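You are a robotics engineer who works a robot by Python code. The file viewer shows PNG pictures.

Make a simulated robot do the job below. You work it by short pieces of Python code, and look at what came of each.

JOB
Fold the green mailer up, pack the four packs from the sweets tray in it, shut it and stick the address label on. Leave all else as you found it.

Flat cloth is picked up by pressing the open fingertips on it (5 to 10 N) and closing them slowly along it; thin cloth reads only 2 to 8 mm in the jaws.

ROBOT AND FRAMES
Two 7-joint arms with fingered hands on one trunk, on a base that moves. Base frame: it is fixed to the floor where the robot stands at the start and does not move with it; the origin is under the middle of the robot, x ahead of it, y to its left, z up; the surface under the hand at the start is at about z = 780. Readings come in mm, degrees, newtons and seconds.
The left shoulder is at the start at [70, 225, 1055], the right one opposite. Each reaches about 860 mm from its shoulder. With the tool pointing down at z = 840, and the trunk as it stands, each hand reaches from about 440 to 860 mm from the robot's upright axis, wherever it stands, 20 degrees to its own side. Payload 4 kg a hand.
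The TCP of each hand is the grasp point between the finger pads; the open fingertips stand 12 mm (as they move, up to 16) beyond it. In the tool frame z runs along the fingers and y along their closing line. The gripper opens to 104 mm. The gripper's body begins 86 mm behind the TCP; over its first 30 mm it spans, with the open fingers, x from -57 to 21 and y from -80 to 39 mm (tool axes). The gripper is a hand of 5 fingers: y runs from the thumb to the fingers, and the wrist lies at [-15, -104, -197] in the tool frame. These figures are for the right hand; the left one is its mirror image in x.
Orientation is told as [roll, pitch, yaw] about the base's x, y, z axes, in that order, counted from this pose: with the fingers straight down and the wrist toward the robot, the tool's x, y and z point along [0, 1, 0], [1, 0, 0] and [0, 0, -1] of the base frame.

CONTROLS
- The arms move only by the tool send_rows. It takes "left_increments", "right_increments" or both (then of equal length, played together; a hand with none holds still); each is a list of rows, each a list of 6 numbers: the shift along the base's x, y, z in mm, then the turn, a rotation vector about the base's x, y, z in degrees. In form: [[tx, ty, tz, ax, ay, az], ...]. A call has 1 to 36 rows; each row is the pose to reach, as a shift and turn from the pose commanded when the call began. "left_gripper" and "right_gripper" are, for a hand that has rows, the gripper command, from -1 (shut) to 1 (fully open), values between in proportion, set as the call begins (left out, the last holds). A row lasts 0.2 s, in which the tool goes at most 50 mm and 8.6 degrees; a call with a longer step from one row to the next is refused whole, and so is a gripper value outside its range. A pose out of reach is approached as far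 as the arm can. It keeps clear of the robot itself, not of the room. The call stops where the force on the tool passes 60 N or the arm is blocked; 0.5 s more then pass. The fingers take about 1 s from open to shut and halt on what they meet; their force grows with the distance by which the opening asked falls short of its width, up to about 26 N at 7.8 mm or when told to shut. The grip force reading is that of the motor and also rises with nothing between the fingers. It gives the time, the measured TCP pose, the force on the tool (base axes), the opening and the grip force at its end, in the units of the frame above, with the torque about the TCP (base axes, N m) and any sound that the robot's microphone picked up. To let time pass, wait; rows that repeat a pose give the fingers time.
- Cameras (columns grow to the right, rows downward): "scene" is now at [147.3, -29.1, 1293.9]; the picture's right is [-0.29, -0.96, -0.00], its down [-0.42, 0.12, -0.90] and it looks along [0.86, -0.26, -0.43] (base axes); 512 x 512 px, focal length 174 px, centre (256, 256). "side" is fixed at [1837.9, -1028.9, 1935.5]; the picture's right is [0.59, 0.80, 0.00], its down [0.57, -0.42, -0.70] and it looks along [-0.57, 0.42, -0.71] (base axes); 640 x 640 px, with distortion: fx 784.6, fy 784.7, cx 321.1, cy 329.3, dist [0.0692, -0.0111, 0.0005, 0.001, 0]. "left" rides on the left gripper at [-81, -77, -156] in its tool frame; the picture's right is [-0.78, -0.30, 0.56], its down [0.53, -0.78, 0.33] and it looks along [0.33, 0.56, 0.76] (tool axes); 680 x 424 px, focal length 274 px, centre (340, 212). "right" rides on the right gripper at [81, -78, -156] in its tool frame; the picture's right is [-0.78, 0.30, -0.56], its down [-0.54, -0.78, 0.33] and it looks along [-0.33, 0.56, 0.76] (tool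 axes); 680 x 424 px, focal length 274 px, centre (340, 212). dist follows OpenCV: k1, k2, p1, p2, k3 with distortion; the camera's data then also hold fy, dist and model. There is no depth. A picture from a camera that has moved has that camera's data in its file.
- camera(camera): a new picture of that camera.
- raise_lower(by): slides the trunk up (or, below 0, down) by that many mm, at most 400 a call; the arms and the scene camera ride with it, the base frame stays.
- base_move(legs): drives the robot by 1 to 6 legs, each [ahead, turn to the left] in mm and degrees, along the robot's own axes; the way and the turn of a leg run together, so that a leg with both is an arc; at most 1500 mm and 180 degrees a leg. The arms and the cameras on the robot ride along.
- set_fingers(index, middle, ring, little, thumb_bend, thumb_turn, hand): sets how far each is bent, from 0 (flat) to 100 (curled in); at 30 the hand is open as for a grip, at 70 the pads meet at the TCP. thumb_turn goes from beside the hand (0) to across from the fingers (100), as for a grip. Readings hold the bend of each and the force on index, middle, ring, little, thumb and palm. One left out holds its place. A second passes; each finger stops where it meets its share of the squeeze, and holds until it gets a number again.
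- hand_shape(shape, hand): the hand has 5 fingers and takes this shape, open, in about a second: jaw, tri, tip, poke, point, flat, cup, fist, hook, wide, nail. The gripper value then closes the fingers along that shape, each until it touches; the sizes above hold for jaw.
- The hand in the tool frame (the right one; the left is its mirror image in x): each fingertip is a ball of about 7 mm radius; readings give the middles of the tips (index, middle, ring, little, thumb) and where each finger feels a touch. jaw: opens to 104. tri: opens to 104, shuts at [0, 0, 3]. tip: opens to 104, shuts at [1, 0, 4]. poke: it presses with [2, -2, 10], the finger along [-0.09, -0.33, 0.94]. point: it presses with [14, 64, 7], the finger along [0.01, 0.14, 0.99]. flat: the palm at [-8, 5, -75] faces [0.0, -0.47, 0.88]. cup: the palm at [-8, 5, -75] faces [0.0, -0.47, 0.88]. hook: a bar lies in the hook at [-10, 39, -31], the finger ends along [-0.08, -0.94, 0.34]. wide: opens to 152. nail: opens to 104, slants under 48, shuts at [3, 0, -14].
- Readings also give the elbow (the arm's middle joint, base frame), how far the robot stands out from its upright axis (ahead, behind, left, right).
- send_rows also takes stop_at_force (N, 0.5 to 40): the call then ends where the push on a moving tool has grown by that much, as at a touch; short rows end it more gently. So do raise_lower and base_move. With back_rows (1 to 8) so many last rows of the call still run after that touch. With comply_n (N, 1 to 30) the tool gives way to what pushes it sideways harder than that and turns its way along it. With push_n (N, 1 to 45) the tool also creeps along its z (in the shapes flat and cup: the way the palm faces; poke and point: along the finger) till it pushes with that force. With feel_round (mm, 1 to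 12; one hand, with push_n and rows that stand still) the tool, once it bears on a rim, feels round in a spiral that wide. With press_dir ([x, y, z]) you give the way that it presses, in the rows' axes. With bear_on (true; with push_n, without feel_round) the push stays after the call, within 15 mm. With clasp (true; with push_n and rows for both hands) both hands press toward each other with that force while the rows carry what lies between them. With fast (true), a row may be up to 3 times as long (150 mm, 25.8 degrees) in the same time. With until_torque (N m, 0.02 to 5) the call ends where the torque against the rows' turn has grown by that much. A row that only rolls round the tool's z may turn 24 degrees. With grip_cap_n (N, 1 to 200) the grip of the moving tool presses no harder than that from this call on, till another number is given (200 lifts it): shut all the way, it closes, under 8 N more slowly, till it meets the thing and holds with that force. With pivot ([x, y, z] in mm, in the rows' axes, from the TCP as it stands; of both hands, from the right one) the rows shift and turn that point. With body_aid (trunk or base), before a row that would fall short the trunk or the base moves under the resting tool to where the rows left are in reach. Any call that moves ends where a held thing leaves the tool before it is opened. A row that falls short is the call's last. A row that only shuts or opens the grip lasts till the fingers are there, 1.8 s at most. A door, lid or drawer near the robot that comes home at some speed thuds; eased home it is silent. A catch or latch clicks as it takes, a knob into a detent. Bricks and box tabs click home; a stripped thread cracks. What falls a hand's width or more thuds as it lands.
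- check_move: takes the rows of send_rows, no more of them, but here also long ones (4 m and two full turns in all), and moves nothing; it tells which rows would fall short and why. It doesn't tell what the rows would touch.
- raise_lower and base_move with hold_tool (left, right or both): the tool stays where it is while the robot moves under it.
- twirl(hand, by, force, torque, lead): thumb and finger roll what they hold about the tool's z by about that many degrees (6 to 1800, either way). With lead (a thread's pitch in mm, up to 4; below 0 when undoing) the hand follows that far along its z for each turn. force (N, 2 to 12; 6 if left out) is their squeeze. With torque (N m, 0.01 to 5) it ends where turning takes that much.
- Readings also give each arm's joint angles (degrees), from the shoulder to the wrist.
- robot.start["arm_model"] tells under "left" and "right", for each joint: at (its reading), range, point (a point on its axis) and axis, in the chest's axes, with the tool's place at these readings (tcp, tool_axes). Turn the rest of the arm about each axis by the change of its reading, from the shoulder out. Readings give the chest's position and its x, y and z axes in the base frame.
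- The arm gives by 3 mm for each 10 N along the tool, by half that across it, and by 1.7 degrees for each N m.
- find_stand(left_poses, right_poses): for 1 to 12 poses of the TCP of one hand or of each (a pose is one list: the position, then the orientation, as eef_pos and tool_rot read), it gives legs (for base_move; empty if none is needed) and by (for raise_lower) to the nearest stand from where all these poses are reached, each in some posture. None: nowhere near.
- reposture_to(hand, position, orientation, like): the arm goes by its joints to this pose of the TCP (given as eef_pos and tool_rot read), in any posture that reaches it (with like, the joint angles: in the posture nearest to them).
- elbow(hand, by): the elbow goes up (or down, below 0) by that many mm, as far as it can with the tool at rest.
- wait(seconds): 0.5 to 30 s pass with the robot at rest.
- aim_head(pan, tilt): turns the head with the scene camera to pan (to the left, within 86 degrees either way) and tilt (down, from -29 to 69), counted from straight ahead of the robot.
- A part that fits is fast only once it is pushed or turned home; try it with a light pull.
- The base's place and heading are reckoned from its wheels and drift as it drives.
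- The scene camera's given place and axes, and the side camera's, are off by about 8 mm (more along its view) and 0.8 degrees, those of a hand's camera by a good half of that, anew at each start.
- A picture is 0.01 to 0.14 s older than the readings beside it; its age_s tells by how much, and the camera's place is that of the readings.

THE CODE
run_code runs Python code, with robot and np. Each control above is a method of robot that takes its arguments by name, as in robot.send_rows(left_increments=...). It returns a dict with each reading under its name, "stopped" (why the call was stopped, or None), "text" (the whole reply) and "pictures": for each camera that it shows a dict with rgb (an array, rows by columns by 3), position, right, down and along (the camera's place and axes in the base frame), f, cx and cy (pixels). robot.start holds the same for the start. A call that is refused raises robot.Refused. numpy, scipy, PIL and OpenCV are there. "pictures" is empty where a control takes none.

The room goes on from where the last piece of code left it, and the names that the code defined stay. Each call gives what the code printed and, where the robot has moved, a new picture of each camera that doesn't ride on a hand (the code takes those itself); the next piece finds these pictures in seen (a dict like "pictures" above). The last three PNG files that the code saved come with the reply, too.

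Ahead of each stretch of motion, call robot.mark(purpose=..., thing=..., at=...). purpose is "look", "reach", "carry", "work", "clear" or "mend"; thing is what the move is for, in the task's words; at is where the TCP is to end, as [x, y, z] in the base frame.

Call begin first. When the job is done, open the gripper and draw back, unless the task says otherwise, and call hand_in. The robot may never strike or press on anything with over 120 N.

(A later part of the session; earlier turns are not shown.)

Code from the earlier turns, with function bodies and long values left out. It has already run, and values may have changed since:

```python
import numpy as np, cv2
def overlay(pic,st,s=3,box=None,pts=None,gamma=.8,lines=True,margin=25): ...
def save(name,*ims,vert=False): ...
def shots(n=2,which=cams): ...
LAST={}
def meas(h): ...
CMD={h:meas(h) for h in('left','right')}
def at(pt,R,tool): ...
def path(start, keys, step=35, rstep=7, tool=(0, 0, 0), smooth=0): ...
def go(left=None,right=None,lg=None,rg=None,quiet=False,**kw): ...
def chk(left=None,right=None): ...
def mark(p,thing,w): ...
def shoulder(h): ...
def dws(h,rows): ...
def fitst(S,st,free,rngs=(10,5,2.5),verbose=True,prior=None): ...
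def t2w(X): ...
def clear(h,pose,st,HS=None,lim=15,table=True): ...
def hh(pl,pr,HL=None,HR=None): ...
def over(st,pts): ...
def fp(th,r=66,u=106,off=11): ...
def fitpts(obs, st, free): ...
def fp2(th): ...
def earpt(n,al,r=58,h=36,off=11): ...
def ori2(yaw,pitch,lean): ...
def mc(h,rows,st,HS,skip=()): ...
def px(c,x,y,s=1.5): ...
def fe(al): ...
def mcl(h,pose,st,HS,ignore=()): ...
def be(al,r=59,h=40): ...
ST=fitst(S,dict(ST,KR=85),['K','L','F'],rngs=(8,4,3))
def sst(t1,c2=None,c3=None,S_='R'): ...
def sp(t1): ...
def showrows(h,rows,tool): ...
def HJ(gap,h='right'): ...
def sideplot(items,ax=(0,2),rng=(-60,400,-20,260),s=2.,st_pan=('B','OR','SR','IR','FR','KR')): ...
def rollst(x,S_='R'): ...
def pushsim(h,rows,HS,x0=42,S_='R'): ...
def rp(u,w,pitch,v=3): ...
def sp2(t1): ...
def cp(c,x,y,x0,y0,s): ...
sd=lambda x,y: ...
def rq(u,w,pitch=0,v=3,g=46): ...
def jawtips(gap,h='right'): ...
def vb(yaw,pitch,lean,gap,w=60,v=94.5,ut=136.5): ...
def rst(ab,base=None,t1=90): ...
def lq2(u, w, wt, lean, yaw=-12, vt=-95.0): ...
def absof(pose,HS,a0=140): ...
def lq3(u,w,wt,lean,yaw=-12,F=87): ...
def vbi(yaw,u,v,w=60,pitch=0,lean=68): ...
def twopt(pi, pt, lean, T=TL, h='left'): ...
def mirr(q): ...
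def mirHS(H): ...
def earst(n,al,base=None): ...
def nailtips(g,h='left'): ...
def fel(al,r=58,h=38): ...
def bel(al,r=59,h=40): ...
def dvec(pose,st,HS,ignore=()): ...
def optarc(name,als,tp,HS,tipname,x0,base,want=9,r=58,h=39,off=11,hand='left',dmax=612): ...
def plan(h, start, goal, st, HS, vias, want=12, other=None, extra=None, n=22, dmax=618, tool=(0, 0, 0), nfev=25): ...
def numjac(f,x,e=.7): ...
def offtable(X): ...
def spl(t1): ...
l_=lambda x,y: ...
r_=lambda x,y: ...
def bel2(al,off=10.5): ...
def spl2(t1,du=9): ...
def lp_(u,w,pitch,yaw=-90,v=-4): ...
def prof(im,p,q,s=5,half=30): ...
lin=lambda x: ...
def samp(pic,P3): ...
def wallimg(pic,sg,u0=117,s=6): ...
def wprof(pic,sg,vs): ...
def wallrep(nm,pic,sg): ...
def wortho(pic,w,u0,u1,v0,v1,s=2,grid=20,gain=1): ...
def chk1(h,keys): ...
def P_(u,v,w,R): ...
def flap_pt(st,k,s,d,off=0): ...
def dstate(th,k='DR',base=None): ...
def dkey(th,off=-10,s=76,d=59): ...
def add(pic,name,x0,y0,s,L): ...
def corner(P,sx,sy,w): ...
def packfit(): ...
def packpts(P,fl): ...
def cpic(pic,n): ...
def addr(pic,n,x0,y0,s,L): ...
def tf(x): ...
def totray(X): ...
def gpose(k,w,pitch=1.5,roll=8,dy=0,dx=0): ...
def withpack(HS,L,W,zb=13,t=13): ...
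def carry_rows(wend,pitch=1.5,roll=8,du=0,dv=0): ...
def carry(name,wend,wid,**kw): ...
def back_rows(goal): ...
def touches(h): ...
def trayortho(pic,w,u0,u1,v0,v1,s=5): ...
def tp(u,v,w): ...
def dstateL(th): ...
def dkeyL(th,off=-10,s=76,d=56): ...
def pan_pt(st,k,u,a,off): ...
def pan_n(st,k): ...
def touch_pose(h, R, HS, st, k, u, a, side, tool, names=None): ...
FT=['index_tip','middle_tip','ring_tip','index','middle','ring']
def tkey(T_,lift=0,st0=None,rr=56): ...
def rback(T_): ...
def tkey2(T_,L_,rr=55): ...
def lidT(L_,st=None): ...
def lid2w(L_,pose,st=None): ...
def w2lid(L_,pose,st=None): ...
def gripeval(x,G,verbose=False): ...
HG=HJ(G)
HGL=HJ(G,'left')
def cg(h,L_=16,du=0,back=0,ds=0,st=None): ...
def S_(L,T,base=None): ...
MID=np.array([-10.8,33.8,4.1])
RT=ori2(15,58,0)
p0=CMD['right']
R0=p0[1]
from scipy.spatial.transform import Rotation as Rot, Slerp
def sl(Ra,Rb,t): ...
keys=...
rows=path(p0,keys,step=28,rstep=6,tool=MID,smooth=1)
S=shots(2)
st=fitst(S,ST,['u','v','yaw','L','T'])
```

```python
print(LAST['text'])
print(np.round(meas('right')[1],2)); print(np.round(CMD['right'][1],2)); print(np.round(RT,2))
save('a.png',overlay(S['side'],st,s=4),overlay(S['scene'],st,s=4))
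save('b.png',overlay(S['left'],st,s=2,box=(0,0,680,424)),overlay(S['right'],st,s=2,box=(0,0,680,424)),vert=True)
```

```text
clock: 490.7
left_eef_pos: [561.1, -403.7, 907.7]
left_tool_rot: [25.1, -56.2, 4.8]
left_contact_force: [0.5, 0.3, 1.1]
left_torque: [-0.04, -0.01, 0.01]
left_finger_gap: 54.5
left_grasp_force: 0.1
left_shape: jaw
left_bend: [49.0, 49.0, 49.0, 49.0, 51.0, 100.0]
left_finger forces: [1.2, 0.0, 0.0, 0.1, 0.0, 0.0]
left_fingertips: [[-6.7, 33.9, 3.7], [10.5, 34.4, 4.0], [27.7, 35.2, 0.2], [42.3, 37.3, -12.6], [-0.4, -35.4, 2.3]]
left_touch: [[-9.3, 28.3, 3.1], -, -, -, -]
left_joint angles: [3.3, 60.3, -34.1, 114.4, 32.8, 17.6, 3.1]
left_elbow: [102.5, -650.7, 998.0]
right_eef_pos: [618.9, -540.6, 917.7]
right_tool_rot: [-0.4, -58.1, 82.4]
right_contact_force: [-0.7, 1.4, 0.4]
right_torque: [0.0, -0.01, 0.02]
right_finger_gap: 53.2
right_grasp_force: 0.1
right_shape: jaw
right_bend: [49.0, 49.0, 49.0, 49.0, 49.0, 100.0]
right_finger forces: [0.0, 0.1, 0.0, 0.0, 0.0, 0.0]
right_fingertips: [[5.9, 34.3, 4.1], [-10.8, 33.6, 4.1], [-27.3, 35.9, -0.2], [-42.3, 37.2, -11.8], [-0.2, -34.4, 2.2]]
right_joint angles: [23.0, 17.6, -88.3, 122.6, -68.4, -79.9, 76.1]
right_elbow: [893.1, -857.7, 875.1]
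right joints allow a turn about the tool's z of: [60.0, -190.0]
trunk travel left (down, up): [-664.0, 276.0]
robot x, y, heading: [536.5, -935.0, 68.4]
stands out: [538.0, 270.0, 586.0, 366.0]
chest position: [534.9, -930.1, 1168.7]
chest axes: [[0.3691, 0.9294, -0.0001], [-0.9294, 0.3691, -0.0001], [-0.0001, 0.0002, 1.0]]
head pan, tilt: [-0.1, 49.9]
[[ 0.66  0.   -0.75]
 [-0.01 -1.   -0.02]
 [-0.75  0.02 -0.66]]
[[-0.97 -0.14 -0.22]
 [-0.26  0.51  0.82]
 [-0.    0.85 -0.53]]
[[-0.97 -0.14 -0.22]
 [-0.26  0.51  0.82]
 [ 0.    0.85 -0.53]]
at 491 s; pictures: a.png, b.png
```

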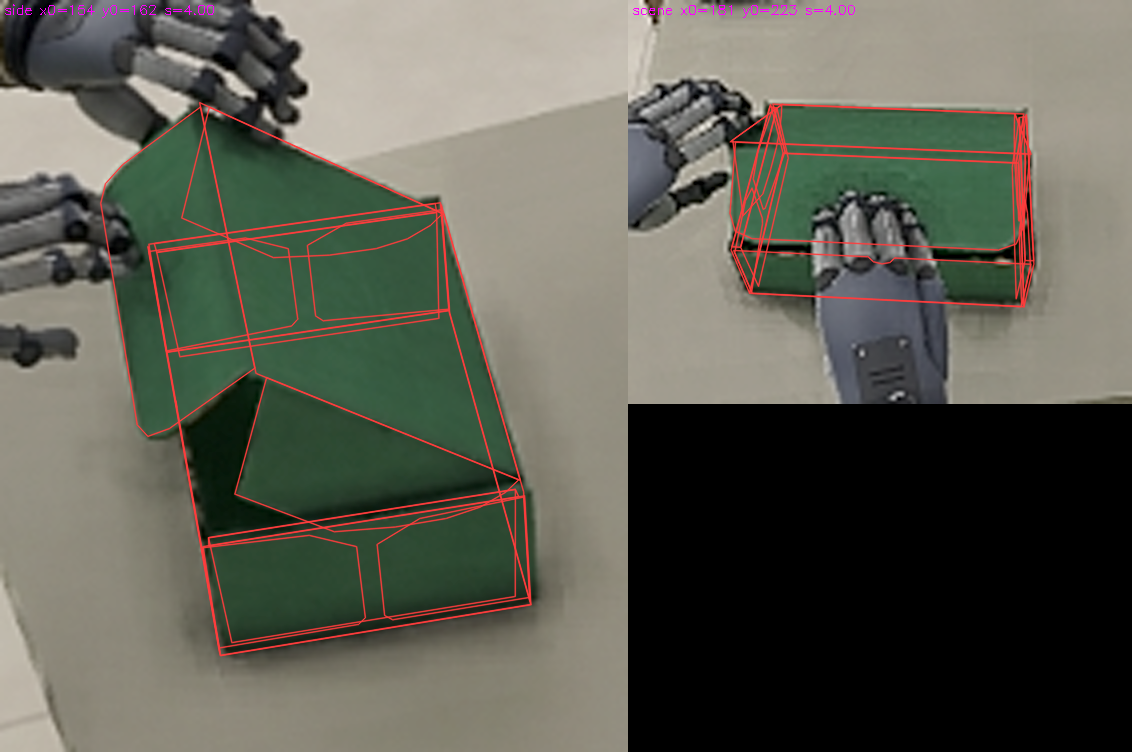

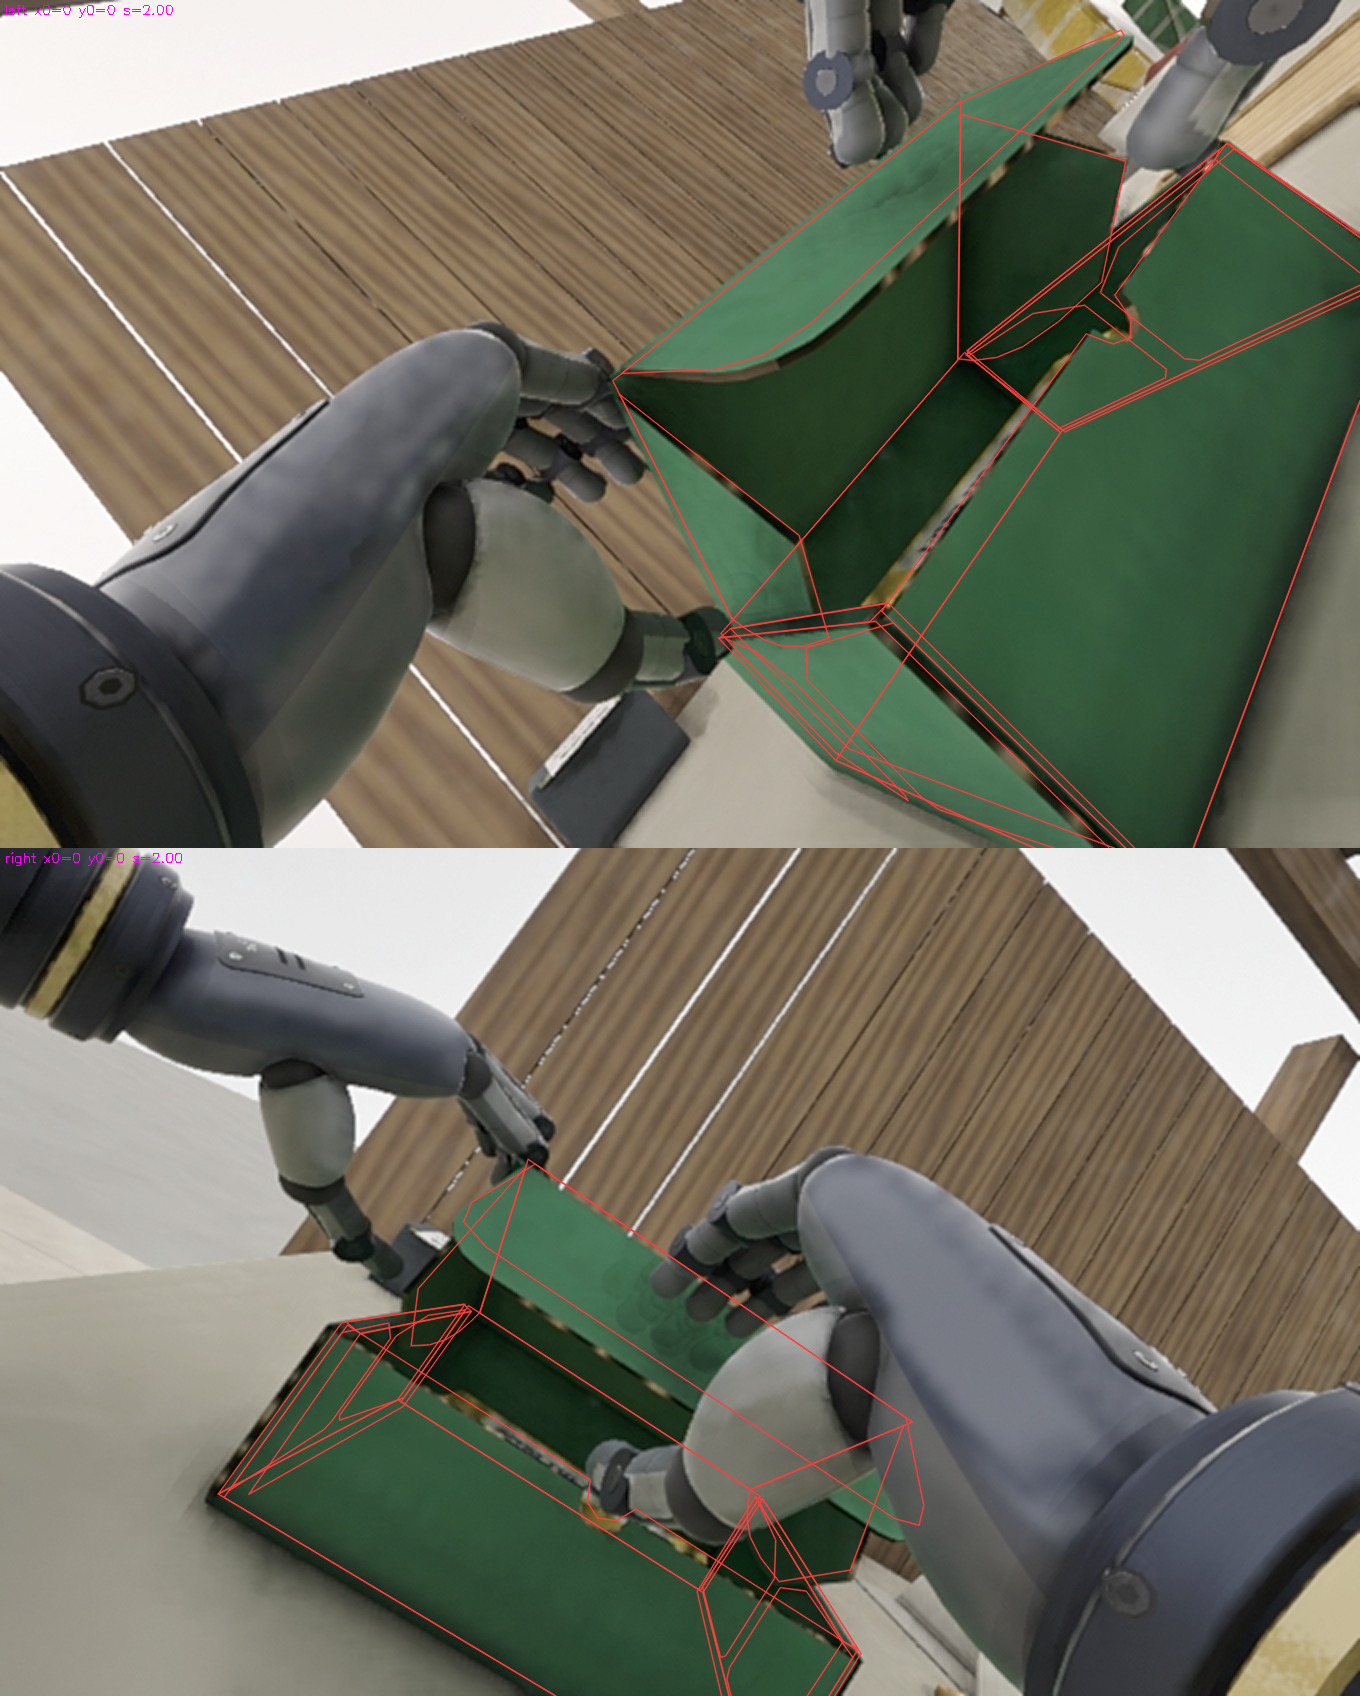

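```python
import types
def allnames(c):
    s=set(c.co_names)
    for k in c.co_consts:
        if isinstance(k,types.CodeType): s|=allnames(k)
    return s
used={}
for n,f in list(globals().items()):
    if isinstance(f,types.FunctionType) and f.__globals__ is globals():
        for g in allnames(f.__code__):
            if g in globals() and not isinstance(globals()[g],(types.FunctionType,types.ModuleType)): used.setdefault(g,[]).append(n)
print({k:v[:4] for k,v in used.items()})
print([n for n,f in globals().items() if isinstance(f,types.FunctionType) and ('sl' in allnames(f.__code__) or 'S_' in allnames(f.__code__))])
R0=np.array([[0,1,0],[1,0,0],[0,0,-1.]])
print(np.round(meas('right')[1],2)); print(np.round(ori2(15,58,0),2))
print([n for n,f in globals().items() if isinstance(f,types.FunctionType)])
```

```text
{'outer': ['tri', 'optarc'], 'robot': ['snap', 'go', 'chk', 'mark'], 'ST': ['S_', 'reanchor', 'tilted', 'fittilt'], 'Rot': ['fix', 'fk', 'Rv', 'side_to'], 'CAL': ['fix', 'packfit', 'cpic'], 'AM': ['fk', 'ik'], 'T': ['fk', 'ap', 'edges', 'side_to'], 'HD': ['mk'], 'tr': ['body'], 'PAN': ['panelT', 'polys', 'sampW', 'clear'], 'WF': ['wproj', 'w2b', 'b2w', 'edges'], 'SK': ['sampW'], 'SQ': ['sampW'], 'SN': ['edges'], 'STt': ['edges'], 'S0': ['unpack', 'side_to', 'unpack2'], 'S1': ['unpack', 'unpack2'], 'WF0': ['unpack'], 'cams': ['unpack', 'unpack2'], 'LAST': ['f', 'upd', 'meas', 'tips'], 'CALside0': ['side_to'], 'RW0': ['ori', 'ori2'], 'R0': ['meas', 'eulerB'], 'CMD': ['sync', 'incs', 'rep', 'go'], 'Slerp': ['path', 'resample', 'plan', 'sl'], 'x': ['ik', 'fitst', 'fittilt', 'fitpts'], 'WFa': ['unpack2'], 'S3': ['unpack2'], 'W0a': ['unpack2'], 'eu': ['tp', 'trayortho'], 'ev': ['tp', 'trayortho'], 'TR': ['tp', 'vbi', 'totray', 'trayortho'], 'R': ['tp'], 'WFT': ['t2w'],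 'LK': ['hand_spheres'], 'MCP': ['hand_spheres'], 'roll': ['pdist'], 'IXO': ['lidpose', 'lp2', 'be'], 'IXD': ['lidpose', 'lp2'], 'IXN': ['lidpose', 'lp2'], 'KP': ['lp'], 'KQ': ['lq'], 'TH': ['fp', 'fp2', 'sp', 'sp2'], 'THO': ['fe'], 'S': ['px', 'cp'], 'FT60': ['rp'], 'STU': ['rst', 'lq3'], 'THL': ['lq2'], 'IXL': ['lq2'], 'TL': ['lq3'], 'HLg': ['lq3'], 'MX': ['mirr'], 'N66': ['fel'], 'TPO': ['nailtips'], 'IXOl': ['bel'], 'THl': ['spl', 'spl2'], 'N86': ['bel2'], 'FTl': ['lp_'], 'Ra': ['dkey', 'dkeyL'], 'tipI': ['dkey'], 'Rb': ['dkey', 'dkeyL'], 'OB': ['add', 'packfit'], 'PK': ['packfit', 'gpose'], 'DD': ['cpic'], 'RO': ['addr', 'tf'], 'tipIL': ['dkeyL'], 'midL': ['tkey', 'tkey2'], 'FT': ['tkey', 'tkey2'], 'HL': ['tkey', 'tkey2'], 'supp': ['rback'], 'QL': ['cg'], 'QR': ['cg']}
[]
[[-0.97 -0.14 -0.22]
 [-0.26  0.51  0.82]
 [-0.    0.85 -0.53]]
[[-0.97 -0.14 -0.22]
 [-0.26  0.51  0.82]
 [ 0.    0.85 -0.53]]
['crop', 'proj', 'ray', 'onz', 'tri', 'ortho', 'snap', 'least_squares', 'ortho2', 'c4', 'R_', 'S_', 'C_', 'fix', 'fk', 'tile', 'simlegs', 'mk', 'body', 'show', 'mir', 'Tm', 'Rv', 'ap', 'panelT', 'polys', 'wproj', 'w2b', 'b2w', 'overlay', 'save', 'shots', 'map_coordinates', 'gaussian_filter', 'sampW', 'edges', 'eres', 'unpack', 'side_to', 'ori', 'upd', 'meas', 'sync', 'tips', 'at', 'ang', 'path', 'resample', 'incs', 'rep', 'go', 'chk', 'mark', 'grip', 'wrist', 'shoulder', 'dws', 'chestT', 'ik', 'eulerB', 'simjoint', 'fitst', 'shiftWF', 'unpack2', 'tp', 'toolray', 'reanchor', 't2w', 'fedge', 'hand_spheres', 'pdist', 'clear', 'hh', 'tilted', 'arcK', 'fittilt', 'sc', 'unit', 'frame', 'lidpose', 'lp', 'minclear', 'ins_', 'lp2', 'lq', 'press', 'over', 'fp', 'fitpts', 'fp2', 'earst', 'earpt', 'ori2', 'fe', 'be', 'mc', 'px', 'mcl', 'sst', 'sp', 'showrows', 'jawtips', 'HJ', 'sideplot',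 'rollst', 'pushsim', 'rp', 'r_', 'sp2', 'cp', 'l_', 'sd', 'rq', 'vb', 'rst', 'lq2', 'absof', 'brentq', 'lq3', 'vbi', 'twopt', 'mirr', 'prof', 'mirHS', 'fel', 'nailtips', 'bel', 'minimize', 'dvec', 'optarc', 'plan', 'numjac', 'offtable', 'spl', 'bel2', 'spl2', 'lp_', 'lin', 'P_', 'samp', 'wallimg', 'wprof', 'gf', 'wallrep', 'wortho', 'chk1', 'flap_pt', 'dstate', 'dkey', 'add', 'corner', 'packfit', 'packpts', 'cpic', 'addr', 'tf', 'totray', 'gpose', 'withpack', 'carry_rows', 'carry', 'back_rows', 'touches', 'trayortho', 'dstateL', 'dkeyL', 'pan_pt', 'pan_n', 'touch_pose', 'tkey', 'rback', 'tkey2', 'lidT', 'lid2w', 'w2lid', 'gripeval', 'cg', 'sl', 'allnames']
at 491 s; pictures: none, as the robot has not moved
```

```python
def tk(L,T,a,u=-10,base=None): return touch_pose('right',RT,HG,S_(L,T,base),'T',u,a,-1,MID,FT)[0]
keysT=[tk(53.5,T_,46) for T_ in (71,78,85,92,99,105)]
rowsT=keysT
for r_0 in rowsT: print(np.round(r_0[0]+r_0[1]@MID,1))
mark('work','mailer tuck flap',rowsT[-1][0])
r=go(right=rowsT,stop_at_force=9)
S=shots(2)
st=fitst(S,S_(53.5,104),['u','v','yaw','L','T'])
print(LAST['left_contact_force'],LAST['left_finger forces'],touches('right'))
save('a.png',overlay(S['side'],st,s=4),overlay(S['scene'],st,s=4))
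save('b.png',overlay(S['left'],st,s=2,box=(0,0,680,424)),overlay(S['right'],st,s=2,box=(0,0,680,424)),vert=True)
```

```text
[-11.7 -88.1 157.1]
[-11.7 -85.6 151.9]
[-11.7 -82.5 147.1]
[-11.7 -78.8 142.7]
[-11.7 -74.7 138.8]
[-11.7 -71.  135.9]
t 492.6 stopped: None
  ! left_touch: [[-8.5, 27.6, 3.0], -, -, -, -]
  ! right_touch: [-, -, [-30.9, 36.0, 7.8], -, -]
  ! right joints allow a turn about the tool's z of: [70.0, -160.0]
  right tcp [-17.8 -94.9 110. ] err [-1.2 -0.5  0.5] 0.5 F [-0.1 -2.2  2.1] gap 53.5 fing [0.0, 0.0, 2.9, 0.1, 0.0, 0.1] q [24, 19, -88, 117, -68, -77, 82]
{'side': 62, 'scene': 158, 'left': 15, 'right': 10} med 0.42 {'u': (-1.5, 0.4), 'v': (0.6, 0.3), 'yaw': (0.0, 0.2), 'L': (54.6, 0.3), 'T': (101.8, 0.9)}
[-0.2, 0.3, 1.0] [0.5, 0.1, 0.0, 0.0, 0.1, 0.0] [(2, array([  5.20358389, -62.2825163 , 136.70542641]))]
at 493 s; pictures: scene, side, a.png, b.png
```

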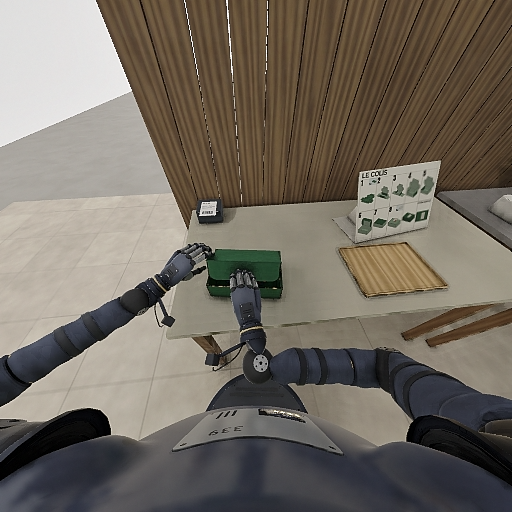

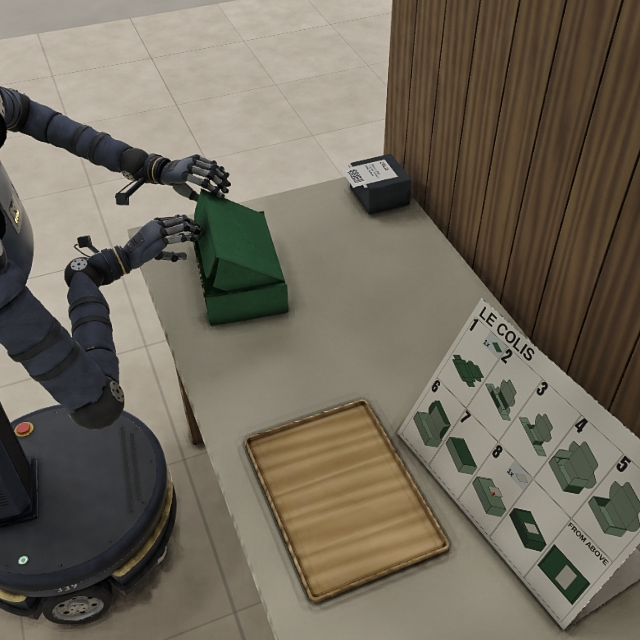

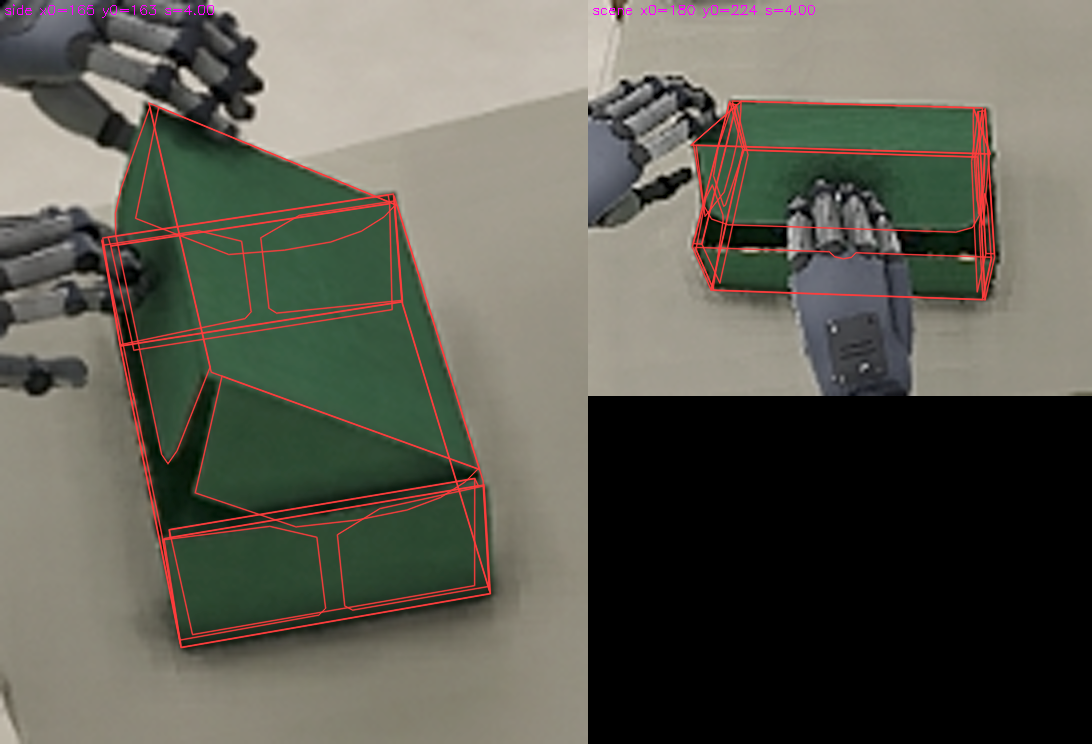

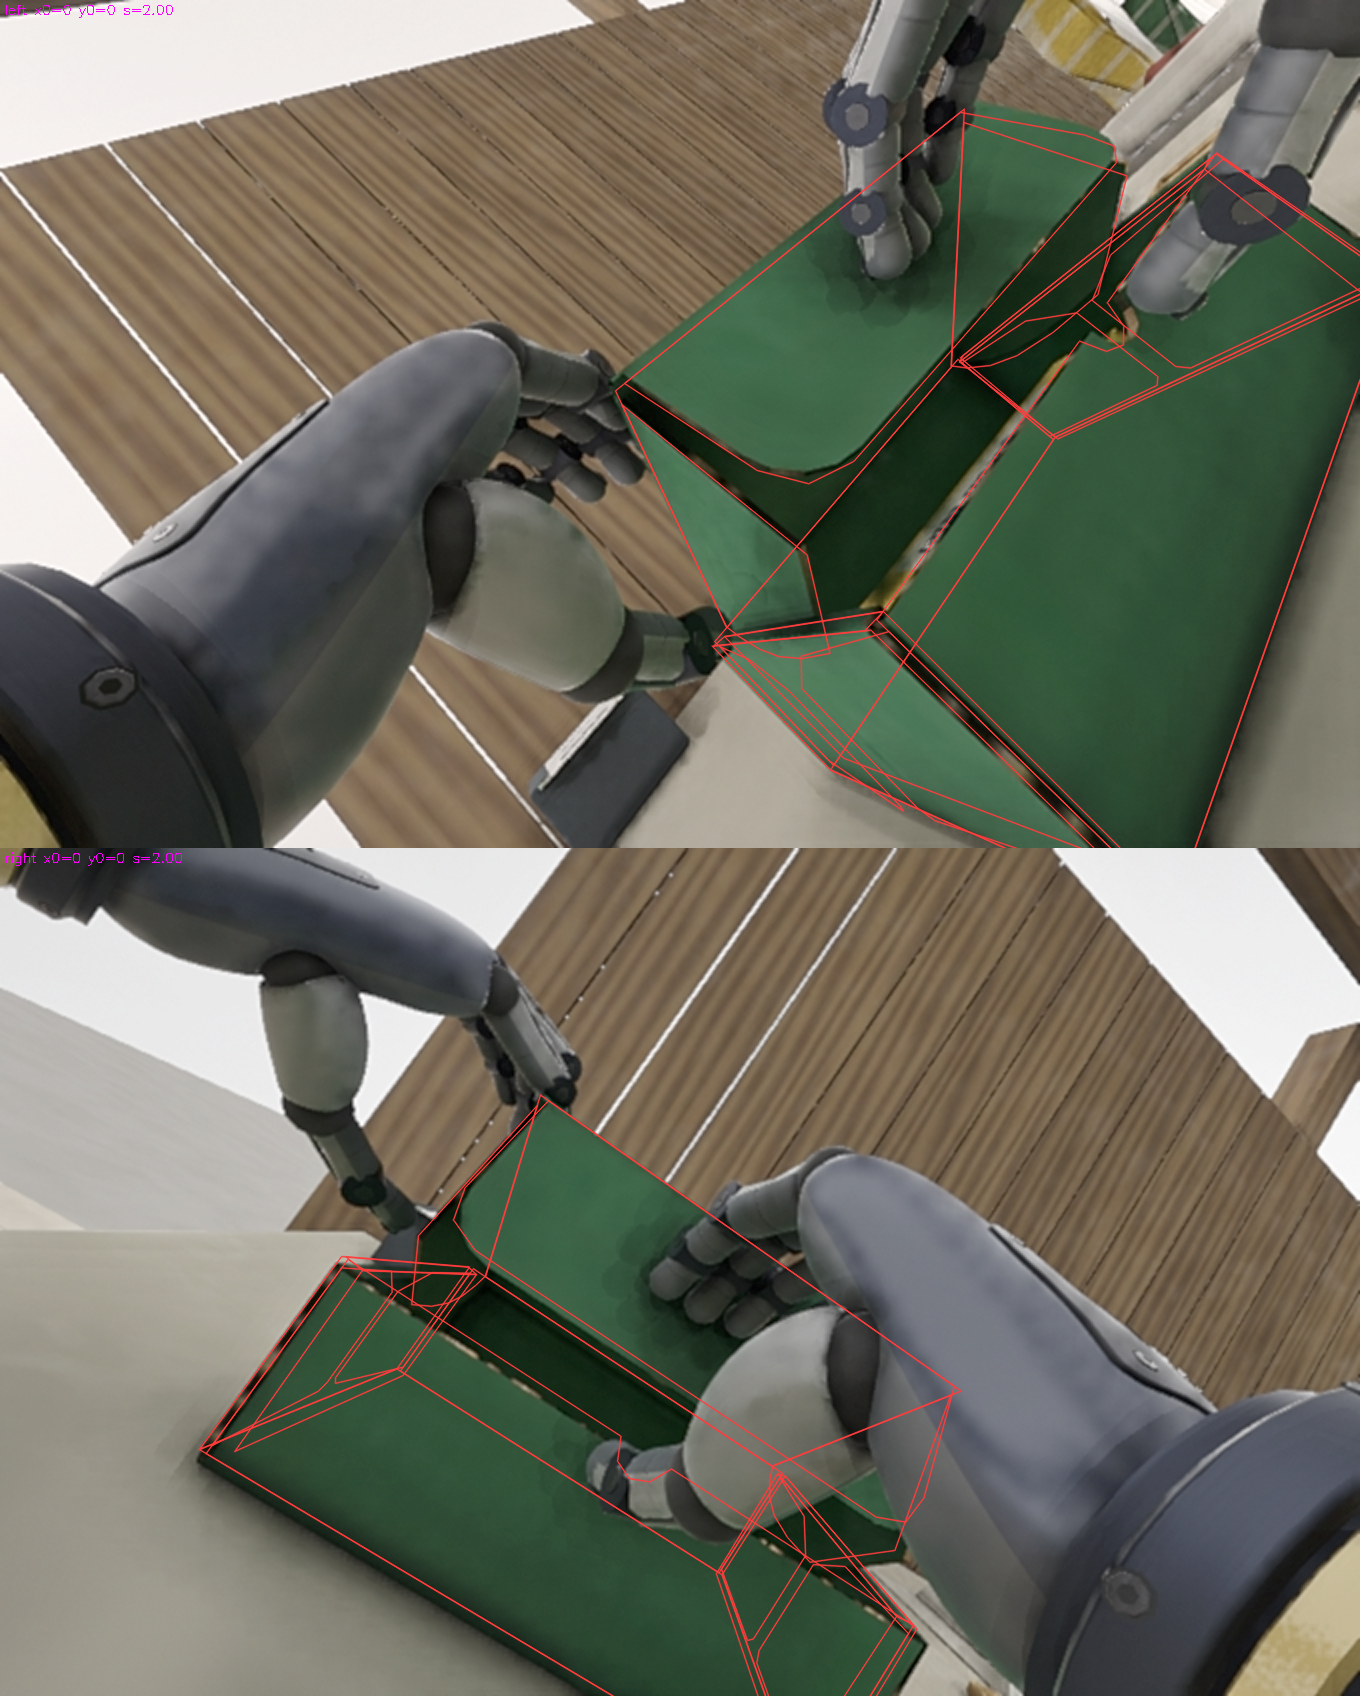

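```python
ST.update({k:st[k] for k in ('u','v','yaw','L','T')})
IXl=np.array([-6.7,33.9,3.7])
pl0=CMD['left']; RL0=pl0[1].copy(); ix0=pl0[0]+RL0@IXl
hv,hw=82.5,81
rad=np.hypot(ix0[1]-hv,ix0[2]-hw); a0=np.degrees(np.arctan2(ix0[2]-hw,hv-ix0[1])); L00=54.3
print(ix0,rad,a0)
def lidleft(L,roll,u=None,dr=0):
    a=np.radians(a0-(L-L00))
    pt=np.array([ix0[0] if u is None else u,hv-(rad+dr)*np.cos(a),hw+(rad+dr)*np.sin(a)])
    return at(pt,Rot.from_rotvec([0,np.radians(roll),0]).as_matrix()@RL0,IXl)
Ls=[55.3,57,59.5,62,64.5,67,69]
Ts=[108,110,110,110,110,109,108]
As=[46,46,45,44,42,40,38]
lrows=[lidleft(L,(L-L00)*0.7,u=ix0[0]+(L-L00)*0.3) for L in Ls]
rrows=[tk(L-0.5,T_,a) for L,T_,a in zip(Ls,Ts,As)]
for L,T_,a,b in zip(Ls,Ts,lrows,rrows):
    s=S_(L,T_-3)
    print(L,np.round(b[0]+b[1]@MID),{k:v for k,v in clear('right',b,s,HG,lim=12).items() if k[1]!='T'},'|',np.round(a[0]+a[1]@IXl),clear('left',a,s,HGL,lim=10),np.round(pan_pt(s,'T',0,72,0)))
for L in (75,80,85,90):
    a=lidleft(L,(L-L00)*0.5+3,u=ix0[0]+(L-L00)*0.3); print(L,np.round(a[0]+a[1]@IXl),clear('left',a,S_(L,92),HGL,lim=12))
c=chk(left=lrows,right=rrows)
```

```text
[-100.46376948   -9.94717186  151.88012566] 116.49236798895527 37.47772548461482
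55.3 [-11. -70. 131.] {} | [-100.  -11.  150.] {('index_tip', 'L'): -6, ('index', 'L'): -1, ('index', 'T'): 1, ('index', 'DL'): 2, ('middle_tip', 'L'): 4, ('middle_tip', 'DL'): 6, ('index_tip', 'DL'): 8} [ -1. -72. 103.]
57 [-11. -70. 126.] {} | [-100.  -13.  147.] {('index_tip', 'L'): -6, ('index', 'L'): 0, ('index', 'T'): 2, ('index', 'DL'): 3, ('middle_tip', 'L'): 4, ('middle_tip', 'DL'): 6, ('index_tip', 'DL'): 8, ('thumb_tip', 'OL'): 9, ('thumb_tip', 'SL'): 9} [ -1. -70.  98.]
59.5 [-11. -72. 120.] {} | [-99. -16. 143.] {('index_tip', 'L'): -6, ('index', 'L'): 1, ('middle_tip', 'L'): 4, ('index', 'T'): 5, ('middle_tip', 'DL'): 6, ('index', 'DL'): 6, ('thumb_tip', 'OL'): 8, ('thumb_tip', 'SL'): 8, ('index_tip', 'DL'): 9} [ -1. -70.  91.]
62 [-11. -74. 115.] {} | [-98. -19. 139.] {('index_tip', 'L'): -6, ('index', 'L'): 2, ('middle_tip', 'L'): 4, ('middle_tip', 'DL'): 7, ('index', 'T'): 7, ('thumb_tip', 'OL'): 7, ('index', 'DL'): 8, ('thumb_tip', 'SL'): 8, ('thumb_tip', 'FL'): 10} [ -1. -71.  84.]
64.5 [-11. -75. 110.] {} | [-97. -21. 134.] {('index_tip', 'L'): -6, ('index', 'L'): 3, ('middle_tip', 'L'): 4, ('middle_tip', 'DL'): 7, ('thumb_tip', 'OL'): 7, ('thumb_tip', 'FL'): 8, ('thumb_tip', 'SL'): 8, ('index', 'T'): 9} [ -1. -71.  78.]
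67 [-11. -77. 105.] {} | [-97. -23. 130.] {('index_tip', 'L'): -6, ('middle_tip', 'L'): 4, ('index', 'L'): 4, ('thumb_tip', 'FL'): 7, ('thumb_tip', 'OL'): 7, ('middle_tip', 'DL'): 8, ('thumb_tip', 'SL'): 9} [ -1. -72.  71.]
69 [-11. -78. 102.] {('ring', 'L'): 12} | [-96. -25. 126.] {('index_tip', 'L'): -6, ('middle_tip', 'L'): 4, ('index', 'L'): 5, ('thumb_tip', 'FL'): 7, ('thumb_tip', 'OL'): 7, ('middle_tip', 'DL'): 8, ('thumb_tip', 'SL'): 9} [ -1. -72.  66.]
75 [-94. -29. 115.] {('index_tip', 'L'): -6, ('middle_tip', 'L'): 3, ('index', 'L'): 7, ('thumb_tip', 'FL'): 8, ('thumb_tip', 'OL'): 8, ('middle_tip', 'DL'): 9}
80 [-93. -32. 105.] {('index_tip', 'L'): -6, ('middle_tip', 'L'): 3, ('thumb_tip', 'FL'): 8, ('index', 'L'): 8, ('thumb_tip', 'OL'): 8, ('middle_tip', 'DL'): 10}
85 [-91. -33.  95.] {('index_tip', 'L'): -6, ('middle_tip', 'L'): 3, ('thumb_tip', 'FL'): 9, ('thumb_tip', 'OL'): 9, ('index', 'L'): 10, ('middle_tip', 'DL'): 11}
90 [-90. -34.  85.] {('index_tip', 'L'): -6, ('middle_tip', 'L'): 2, ('thumb_tip', 'FL'): 9, ('thumb_tip', 'OL'): 9, ('index', 'L'): 11}
check: every row is in reach
left fingertips at the last pose, as now bent (base frame): [[582.0, -422.0, 906.0], [576.0, -407.0, 913.0], [568.0, -395.0, 922.0], [556.0, -388.0, 936.0], [532.0, -416.0, 859.0]]
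right fingertips at the last pose, as now bent (base frame): [[623.0, -502.0, 883.0], [640.0, -504.0, 883.0], [656.0, -509.0, 887.0], [670.0, -521.0, 894.0], [624.0, -540.0, 825.0]]
at 493 s; pictures: scene, side
```

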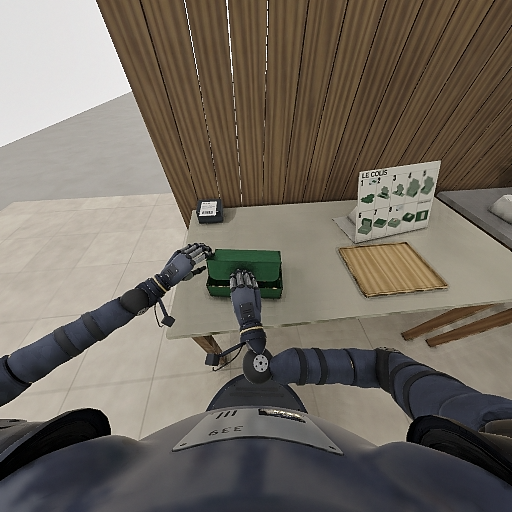

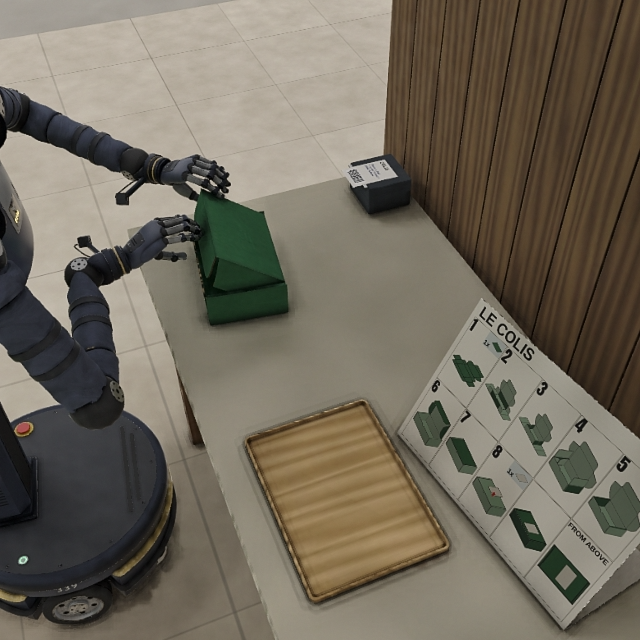

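```python
mark('work','mailer lid and tuck flap',rrows[-1][0])
r=go(left=lrows,right=rrows,stop_at_force=8)
S=shots(2)
st=fitst(S,S_(69,105),['u','v','yaw','L','T'])
save('a.png',overlay(S['side'],st,s=4),overlay(S['scene'],st,s=4))
save('b.png',overlay(S['left'],st,s=2,box=(0,0,680,424),lines=False),overlay(S['right'],st,s=2,box=(0,0,680,424),lines=False),vert=True)
```

```text
t 494.6 stopped: None
  ! left_touch: [[-7.6, 30.9, 5.1], -, -, -, -]
  ! right_touch: [-, -, [-30.8, 33.1, 7.0], -, -]
  ! left joints allow a turn about the tool's z of: [230.0, -60.0]
  ! right joints allow a turn about the tool's z of: [70.0, -160.0]
  left tcp [-123.7  -31.4  107.8] err [-0.2  0.5  1.8] 0.5 F [-1.8  3.6  3.8] gap 55.0 fing [4.3, 0.1, 0.0, 0.0, 0.0, 0.1] q [0, 61, -32, 118, 30, 10, -3]
  right tcp [ -15.6 -101.6   75.2] err [ 0.7 -0.  -0. ] 0.3 F [-0.4 -2.8 -0.5] gap 53.6 fing [0.0, 0.0, 2.5, 0.0, 0.0, 0.0] q [23, 19, -90, 112, -72, -77, 88]
{'side': 69, 'scene': 129, 'left': 22, 'right': 2} med 0.63 {'u': (-0.3, 0.5), 'v': (-0.4, 0.3), 'yaw': (-0.9, 0.2), 'L': (67.3, 0.2), 'T': (100.4, 1.4)}
at 495 s; pictures: scene, side, a.png, b.png
```

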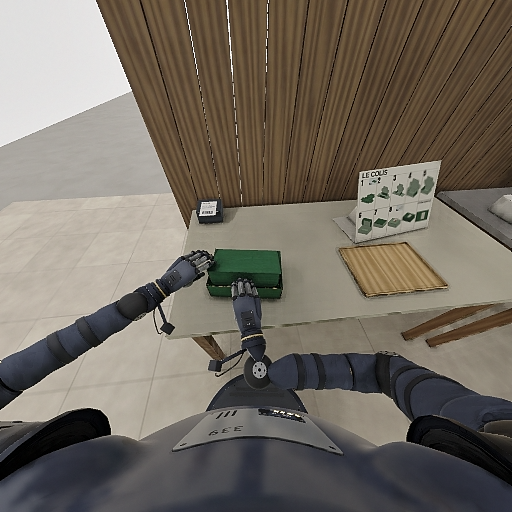

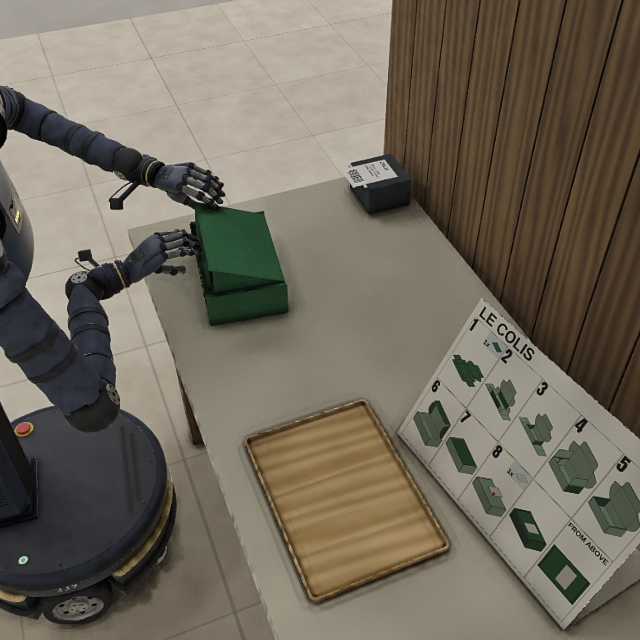

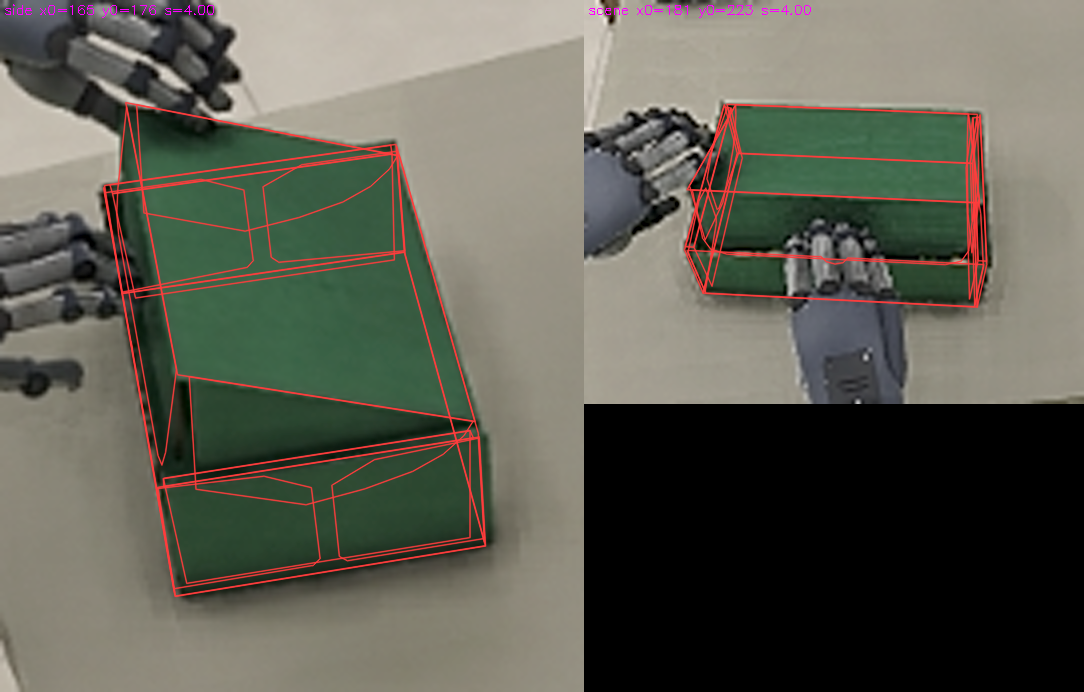

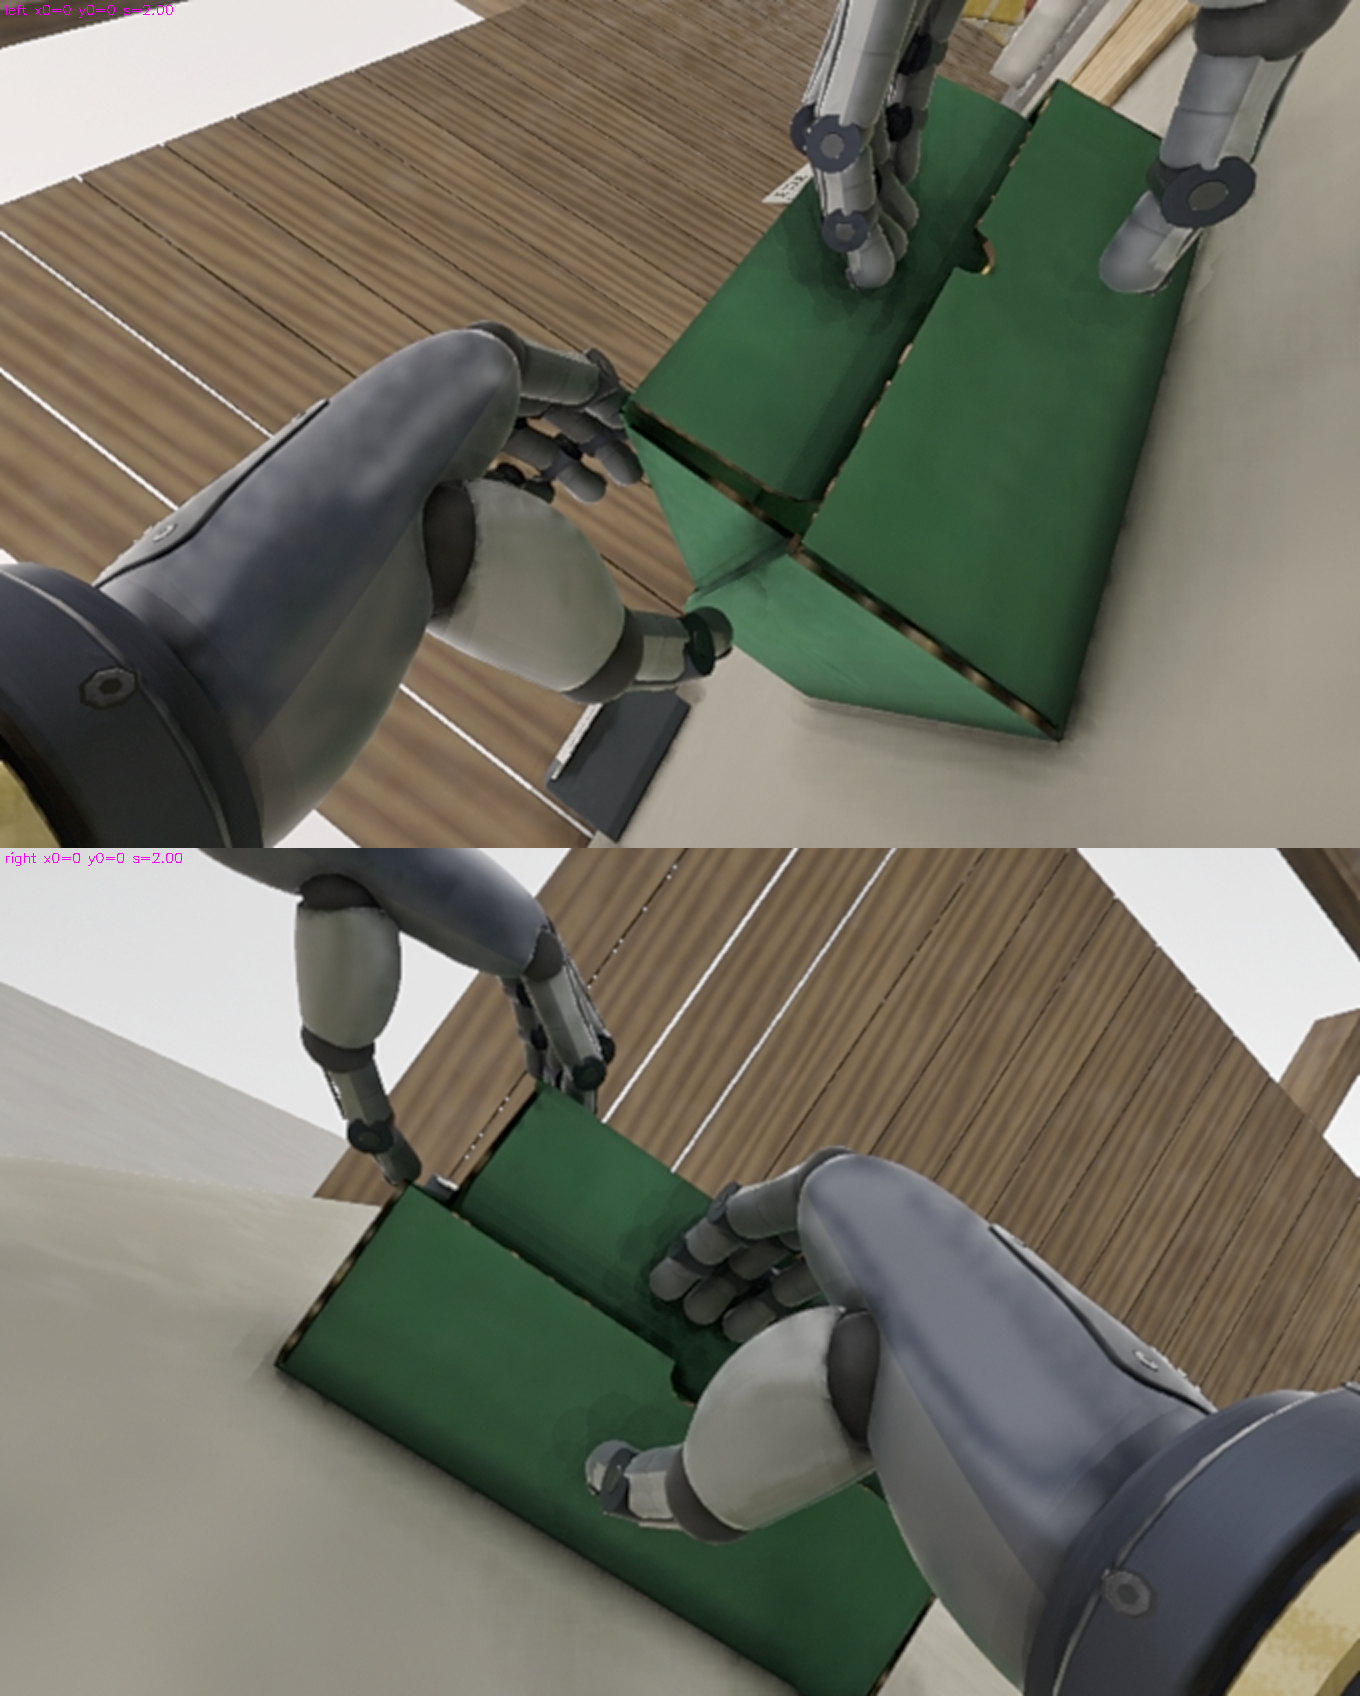

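```python
print([np.round(t2w(np.array(p,float))) for p in [(-290,335,90),(-185,335,90),(-185,460,90),(-290,460,90)]])
print([np.round(t2w(np.array(p,float))) for p in [(-274,-217,0),(190,-160,0),(760,-88,0),(-345,335,0)]])
S8=shots(8,['side','scene','left','right'])
save('a.png',overlay(S8['side'],st,s=10,box=(335,145,425,225),lines=False,gamma=0.7),overlay(S8['scene'],st,s=16,box=(185,188,235,238),lines=False,gamma=0.7))
save('b.png',overlay(S8['left'],st,s=8,box=(255,325,365,424),lines=False,gamma=0.7),overlay(S8['side'],st,s=6,box=(470,450,640,610),lines=False,gamma=0.9))
print(shoulder('left'),shoulder('right'))
```

```text
[array([-263.,  323.,   92.]), array([-158.,  325.,   92.]), array([-161.,  450.,   92.]), array([-266.,  448.,   92.])]
[array([-235., -229.,    2.]), array([ 228., -162.,    2.]), array([796., -77.,   2.]), array([-318.,  321.,    2.])]
[-169.71852066 -445.76824813  389.82273111] [ 280.15684303 -435.71376942  389.95773111]
at 495 s; pictures: a.png, b.png
```

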